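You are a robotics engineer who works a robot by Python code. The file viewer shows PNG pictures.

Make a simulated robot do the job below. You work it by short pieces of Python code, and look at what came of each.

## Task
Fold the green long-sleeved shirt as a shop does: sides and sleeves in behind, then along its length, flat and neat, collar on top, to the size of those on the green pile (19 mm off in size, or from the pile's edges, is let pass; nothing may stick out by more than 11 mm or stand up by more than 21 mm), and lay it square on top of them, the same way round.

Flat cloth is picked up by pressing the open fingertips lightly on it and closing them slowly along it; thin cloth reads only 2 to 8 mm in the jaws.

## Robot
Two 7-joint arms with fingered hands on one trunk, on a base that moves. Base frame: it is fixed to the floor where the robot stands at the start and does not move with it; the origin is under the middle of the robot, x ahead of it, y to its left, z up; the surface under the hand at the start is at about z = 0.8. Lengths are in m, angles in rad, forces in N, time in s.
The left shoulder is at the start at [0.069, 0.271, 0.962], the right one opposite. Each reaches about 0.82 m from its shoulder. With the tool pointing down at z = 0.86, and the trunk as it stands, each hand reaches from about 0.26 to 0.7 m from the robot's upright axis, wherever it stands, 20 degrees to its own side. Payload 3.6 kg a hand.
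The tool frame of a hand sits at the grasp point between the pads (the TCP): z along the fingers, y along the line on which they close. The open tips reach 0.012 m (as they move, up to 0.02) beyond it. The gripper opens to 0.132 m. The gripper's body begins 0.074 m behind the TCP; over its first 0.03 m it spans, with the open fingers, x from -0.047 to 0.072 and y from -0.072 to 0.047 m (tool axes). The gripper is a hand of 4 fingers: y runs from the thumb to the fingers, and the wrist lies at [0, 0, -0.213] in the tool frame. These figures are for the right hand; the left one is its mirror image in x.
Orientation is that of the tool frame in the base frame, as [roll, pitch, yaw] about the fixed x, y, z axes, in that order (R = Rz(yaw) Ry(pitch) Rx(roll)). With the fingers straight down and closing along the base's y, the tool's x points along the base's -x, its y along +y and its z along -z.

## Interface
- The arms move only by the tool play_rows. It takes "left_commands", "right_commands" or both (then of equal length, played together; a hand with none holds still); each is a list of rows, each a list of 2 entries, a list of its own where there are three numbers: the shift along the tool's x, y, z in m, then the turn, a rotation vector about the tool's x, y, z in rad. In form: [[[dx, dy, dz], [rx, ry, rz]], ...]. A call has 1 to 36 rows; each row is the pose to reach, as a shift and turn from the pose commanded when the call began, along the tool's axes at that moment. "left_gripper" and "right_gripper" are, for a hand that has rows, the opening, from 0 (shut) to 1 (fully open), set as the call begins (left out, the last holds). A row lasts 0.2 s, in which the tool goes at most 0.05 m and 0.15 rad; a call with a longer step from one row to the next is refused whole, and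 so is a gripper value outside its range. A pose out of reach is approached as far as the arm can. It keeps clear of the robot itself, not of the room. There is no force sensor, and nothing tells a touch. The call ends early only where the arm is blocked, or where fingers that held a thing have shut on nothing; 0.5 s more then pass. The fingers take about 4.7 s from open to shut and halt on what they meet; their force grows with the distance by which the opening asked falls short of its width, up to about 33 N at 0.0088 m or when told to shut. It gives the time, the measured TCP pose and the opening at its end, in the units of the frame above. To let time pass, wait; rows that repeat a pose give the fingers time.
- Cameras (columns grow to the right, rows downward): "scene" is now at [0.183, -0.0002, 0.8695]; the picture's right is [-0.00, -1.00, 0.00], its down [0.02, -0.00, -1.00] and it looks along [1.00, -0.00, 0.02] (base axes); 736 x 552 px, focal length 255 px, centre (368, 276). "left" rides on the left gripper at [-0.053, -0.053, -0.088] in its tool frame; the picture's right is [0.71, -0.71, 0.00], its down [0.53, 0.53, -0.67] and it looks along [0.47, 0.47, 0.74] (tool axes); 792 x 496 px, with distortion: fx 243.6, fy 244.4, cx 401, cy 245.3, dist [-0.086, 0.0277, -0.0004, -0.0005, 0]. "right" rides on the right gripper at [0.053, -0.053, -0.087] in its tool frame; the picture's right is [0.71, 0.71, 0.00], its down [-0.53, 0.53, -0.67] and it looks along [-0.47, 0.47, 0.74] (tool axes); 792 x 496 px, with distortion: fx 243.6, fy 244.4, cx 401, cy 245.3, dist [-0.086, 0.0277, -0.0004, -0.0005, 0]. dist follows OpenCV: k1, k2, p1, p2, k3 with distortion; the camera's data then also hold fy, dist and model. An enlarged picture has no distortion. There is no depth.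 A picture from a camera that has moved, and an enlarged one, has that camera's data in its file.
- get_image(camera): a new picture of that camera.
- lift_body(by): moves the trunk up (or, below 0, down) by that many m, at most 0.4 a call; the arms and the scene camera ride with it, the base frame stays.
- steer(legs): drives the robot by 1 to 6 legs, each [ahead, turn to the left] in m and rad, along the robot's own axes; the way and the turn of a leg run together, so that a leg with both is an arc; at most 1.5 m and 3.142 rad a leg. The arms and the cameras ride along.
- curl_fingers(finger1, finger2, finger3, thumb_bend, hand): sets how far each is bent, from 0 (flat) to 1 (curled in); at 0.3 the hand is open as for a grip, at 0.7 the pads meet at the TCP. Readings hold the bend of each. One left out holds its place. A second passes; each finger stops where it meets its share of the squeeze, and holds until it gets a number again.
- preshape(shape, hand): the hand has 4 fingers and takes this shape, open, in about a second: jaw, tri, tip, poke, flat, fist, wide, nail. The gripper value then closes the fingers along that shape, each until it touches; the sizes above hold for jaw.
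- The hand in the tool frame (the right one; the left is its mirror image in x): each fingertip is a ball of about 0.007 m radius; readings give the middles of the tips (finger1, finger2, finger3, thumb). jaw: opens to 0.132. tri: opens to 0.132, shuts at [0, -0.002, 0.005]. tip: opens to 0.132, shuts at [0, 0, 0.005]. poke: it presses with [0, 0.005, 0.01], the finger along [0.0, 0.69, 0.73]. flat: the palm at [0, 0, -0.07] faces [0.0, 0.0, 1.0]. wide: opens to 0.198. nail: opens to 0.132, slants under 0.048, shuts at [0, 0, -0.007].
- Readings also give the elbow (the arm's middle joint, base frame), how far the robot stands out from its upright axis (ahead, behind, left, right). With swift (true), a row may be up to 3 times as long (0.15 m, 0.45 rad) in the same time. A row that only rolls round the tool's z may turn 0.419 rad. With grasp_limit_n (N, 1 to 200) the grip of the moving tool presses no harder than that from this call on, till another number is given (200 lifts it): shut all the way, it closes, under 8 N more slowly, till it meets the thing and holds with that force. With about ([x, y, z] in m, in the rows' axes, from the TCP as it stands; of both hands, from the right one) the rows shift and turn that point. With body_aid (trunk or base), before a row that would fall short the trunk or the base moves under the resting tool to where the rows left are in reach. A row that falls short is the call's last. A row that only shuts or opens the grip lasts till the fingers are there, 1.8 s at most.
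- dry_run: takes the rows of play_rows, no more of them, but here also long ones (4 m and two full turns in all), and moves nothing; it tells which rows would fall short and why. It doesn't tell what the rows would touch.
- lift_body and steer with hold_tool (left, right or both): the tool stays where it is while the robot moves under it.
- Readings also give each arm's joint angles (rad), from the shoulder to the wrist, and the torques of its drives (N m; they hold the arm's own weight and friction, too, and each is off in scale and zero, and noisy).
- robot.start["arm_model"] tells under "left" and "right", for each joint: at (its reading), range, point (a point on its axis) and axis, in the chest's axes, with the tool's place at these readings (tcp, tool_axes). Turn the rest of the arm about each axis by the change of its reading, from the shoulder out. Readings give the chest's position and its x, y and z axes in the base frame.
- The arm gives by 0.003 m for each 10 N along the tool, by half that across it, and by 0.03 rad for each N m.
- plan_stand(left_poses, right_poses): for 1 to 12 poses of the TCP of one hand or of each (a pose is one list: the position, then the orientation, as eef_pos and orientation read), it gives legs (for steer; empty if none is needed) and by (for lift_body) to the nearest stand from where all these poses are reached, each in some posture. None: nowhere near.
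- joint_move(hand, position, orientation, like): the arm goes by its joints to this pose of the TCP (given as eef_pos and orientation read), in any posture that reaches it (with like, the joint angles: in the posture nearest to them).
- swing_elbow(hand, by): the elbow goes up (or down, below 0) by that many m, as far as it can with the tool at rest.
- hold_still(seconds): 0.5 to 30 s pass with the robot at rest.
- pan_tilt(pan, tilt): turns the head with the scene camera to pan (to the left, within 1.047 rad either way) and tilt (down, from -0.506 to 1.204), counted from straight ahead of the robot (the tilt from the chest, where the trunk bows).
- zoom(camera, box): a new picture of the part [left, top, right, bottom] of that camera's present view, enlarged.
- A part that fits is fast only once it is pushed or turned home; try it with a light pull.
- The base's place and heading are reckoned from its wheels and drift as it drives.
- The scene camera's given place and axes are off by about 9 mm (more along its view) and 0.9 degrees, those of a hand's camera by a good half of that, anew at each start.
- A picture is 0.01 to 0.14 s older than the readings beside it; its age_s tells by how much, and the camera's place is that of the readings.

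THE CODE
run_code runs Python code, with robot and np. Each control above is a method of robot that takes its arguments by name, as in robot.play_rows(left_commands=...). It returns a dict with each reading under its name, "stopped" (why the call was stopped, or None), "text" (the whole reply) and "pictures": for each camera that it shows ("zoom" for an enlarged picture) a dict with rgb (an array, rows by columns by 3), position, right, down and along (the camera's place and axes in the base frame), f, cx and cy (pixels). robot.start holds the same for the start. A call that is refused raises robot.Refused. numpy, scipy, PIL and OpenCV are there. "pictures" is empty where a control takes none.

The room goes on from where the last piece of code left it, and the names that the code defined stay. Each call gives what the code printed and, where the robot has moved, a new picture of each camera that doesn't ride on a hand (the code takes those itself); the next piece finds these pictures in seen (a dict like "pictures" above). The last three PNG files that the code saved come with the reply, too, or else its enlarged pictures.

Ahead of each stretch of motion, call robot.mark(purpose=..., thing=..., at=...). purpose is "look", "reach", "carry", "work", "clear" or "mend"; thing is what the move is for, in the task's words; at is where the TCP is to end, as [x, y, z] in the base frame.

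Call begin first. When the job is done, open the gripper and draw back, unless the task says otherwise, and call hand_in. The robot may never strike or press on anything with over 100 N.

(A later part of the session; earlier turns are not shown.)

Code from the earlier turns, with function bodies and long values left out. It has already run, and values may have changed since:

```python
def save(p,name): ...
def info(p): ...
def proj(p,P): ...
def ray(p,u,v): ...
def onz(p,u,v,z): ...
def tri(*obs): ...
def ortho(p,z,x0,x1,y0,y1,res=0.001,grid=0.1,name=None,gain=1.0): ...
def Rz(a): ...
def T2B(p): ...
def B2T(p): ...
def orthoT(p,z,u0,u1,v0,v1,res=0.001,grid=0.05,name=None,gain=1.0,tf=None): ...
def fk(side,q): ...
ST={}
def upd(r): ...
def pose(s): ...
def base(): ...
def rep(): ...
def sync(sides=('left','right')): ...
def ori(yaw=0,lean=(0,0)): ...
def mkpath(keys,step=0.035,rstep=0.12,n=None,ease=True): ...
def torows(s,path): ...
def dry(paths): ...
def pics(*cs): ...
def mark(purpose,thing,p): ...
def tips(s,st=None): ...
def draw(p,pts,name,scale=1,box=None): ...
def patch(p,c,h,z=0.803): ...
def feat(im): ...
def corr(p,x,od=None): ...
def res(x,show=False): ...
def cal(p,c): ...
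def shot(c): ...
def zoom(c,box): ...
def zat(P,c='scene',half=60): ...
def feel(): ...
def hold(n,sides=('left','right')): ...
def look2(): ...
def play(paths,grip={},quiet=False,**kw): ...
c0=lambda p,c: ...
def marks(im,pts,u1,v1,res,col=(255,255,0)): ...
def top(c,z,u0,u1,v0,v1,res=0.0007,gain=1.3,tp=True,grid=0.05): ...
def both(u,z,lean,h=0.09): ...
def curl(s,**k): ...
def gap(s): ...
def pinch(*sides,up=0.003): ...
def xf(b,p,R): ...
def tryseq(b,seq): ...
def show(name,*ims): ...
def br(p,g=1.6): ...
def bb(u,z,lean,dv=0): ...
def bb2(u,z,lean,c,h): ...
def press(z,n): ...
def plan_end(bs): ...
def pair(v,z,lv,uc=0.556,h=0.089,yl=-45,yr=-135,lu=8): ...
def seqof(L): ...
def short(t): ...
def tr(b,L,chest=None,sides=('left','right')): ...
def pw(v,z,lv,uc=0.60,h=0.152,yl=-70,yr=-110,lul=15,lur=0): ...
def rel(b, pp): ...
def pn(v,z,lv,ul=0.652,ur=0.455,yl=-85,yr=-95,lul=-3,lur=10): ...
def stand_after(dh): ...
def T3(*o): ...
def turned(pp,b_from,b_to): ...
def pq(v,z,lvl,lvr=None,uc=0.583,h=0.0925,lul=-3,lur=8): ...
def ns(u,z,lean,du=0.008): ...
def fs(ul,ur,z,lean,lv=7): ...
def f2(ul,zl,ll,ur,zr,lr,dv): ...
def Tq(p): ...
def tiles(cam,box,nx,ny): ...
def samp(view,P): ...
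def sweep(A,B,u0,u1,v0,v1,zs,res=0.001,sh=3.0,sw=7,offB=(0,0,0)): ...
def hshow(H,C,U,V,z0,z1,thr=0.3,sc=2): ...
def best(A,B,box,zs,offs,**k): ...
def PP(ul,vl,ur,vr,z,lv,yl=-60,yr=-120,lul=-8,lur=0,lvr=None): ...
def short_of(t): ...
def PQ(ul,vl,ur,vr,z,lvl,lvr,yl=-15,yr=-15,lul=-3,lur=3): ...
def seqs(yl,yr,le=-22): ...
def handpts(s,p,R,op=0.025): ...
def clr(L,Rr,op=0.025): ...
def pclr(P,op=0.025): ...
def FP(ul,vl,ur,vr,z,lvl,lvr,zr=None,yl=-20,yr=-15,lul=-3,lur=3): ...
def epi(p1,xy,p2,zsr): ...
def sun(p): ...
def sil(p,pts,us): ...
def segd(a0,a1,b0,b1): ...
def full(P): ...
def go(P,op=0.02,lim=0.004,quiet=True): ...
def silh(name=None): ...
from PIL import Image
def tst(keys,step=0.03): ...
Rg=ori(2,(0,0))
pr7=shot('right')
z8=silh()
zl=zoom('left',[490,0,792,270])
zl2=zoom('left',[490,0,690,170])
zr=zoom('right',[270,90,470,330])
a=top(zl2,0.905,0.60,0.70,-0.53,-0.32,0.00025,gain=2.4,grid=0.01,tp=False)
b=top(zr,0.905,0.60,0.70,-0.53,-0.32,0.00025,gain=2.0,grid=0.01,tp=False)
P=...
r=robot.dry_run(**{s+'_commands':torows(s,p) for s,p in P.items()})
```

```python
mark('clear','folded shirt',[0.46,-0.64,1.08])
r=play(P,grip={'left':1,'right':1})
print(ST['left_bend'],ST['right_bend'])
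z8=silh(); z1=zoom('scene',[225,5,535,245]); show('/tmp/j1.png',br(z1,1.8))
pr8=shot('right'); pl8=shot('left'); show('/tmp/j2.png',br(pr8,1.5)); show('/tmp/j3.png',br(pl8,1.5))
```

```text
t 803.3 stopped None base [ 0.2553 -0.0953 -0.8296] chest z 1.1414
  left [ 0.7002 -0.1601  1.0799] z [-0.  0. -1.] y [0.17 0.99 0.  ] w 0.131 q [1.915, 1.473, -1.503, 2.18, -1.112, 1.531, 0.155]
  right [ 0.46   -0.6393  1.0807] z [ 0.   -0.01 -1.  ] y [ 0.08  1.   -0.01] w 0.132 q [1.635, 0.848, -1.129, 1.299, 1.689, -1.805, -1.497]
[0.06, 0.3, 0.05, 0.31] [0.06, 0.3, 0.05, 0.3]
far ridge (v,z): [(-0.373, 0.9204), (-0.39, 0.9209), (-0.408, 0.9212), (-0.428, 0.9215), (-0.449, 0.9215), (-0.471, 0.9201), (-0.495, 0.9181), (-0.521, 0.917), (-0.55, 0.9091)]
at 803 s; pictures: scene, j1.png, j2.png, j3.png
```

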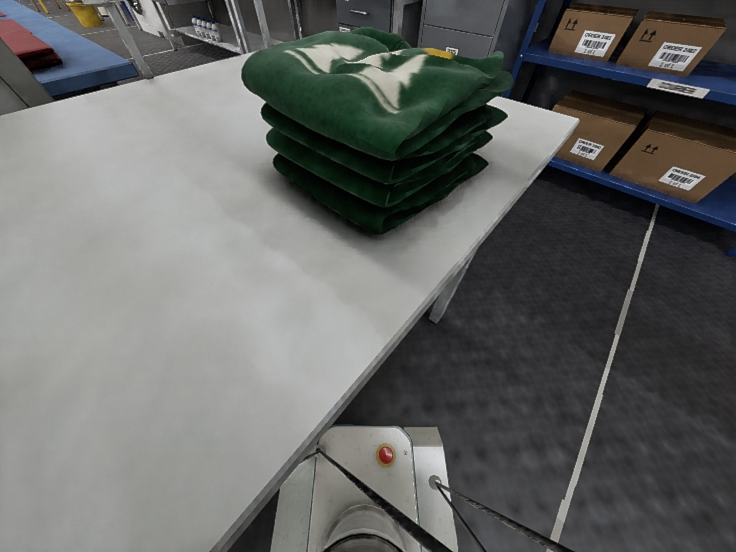

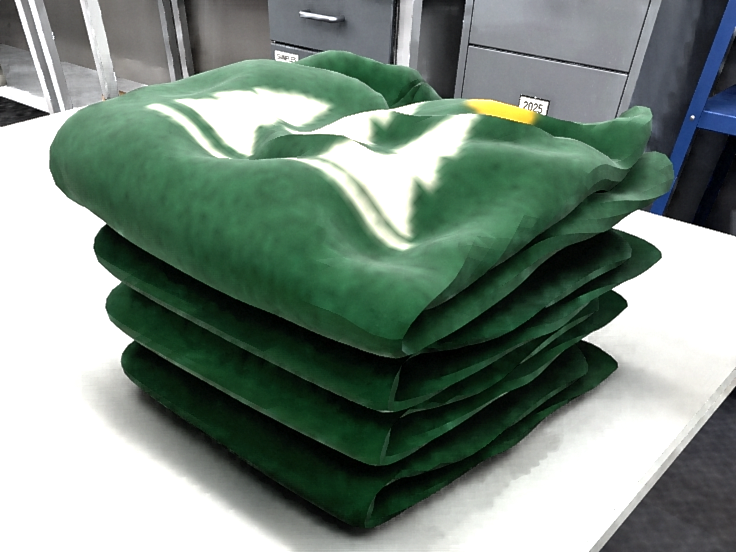

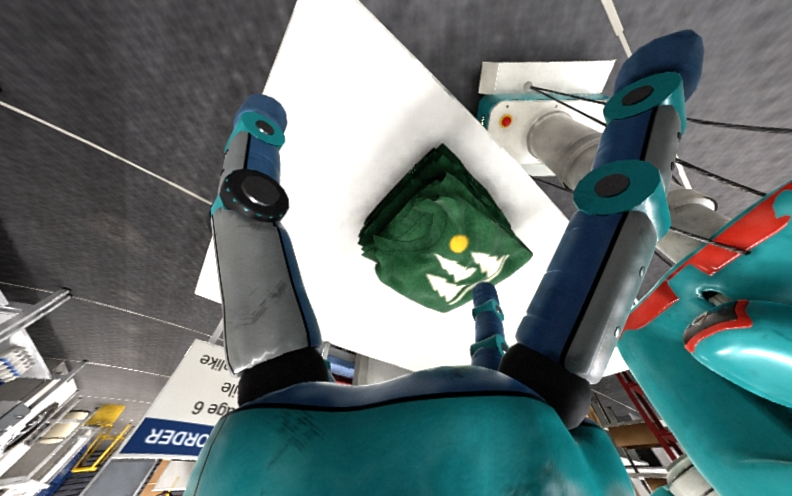

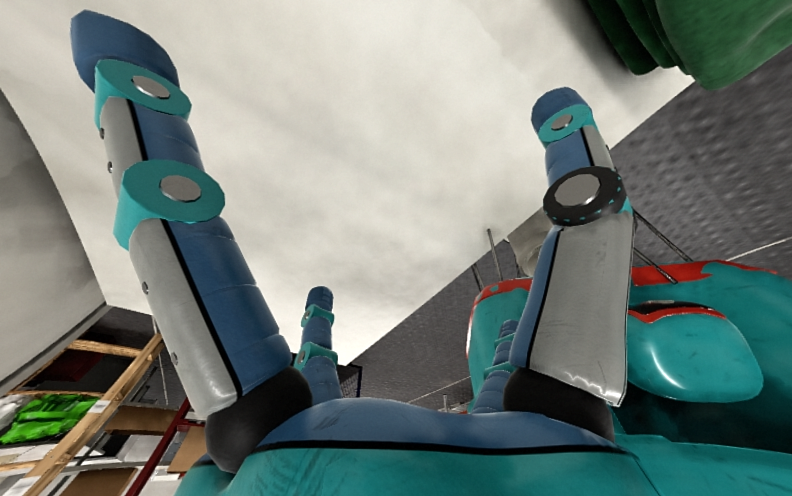

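Request:
hand_in()

```text
Handed in.
```

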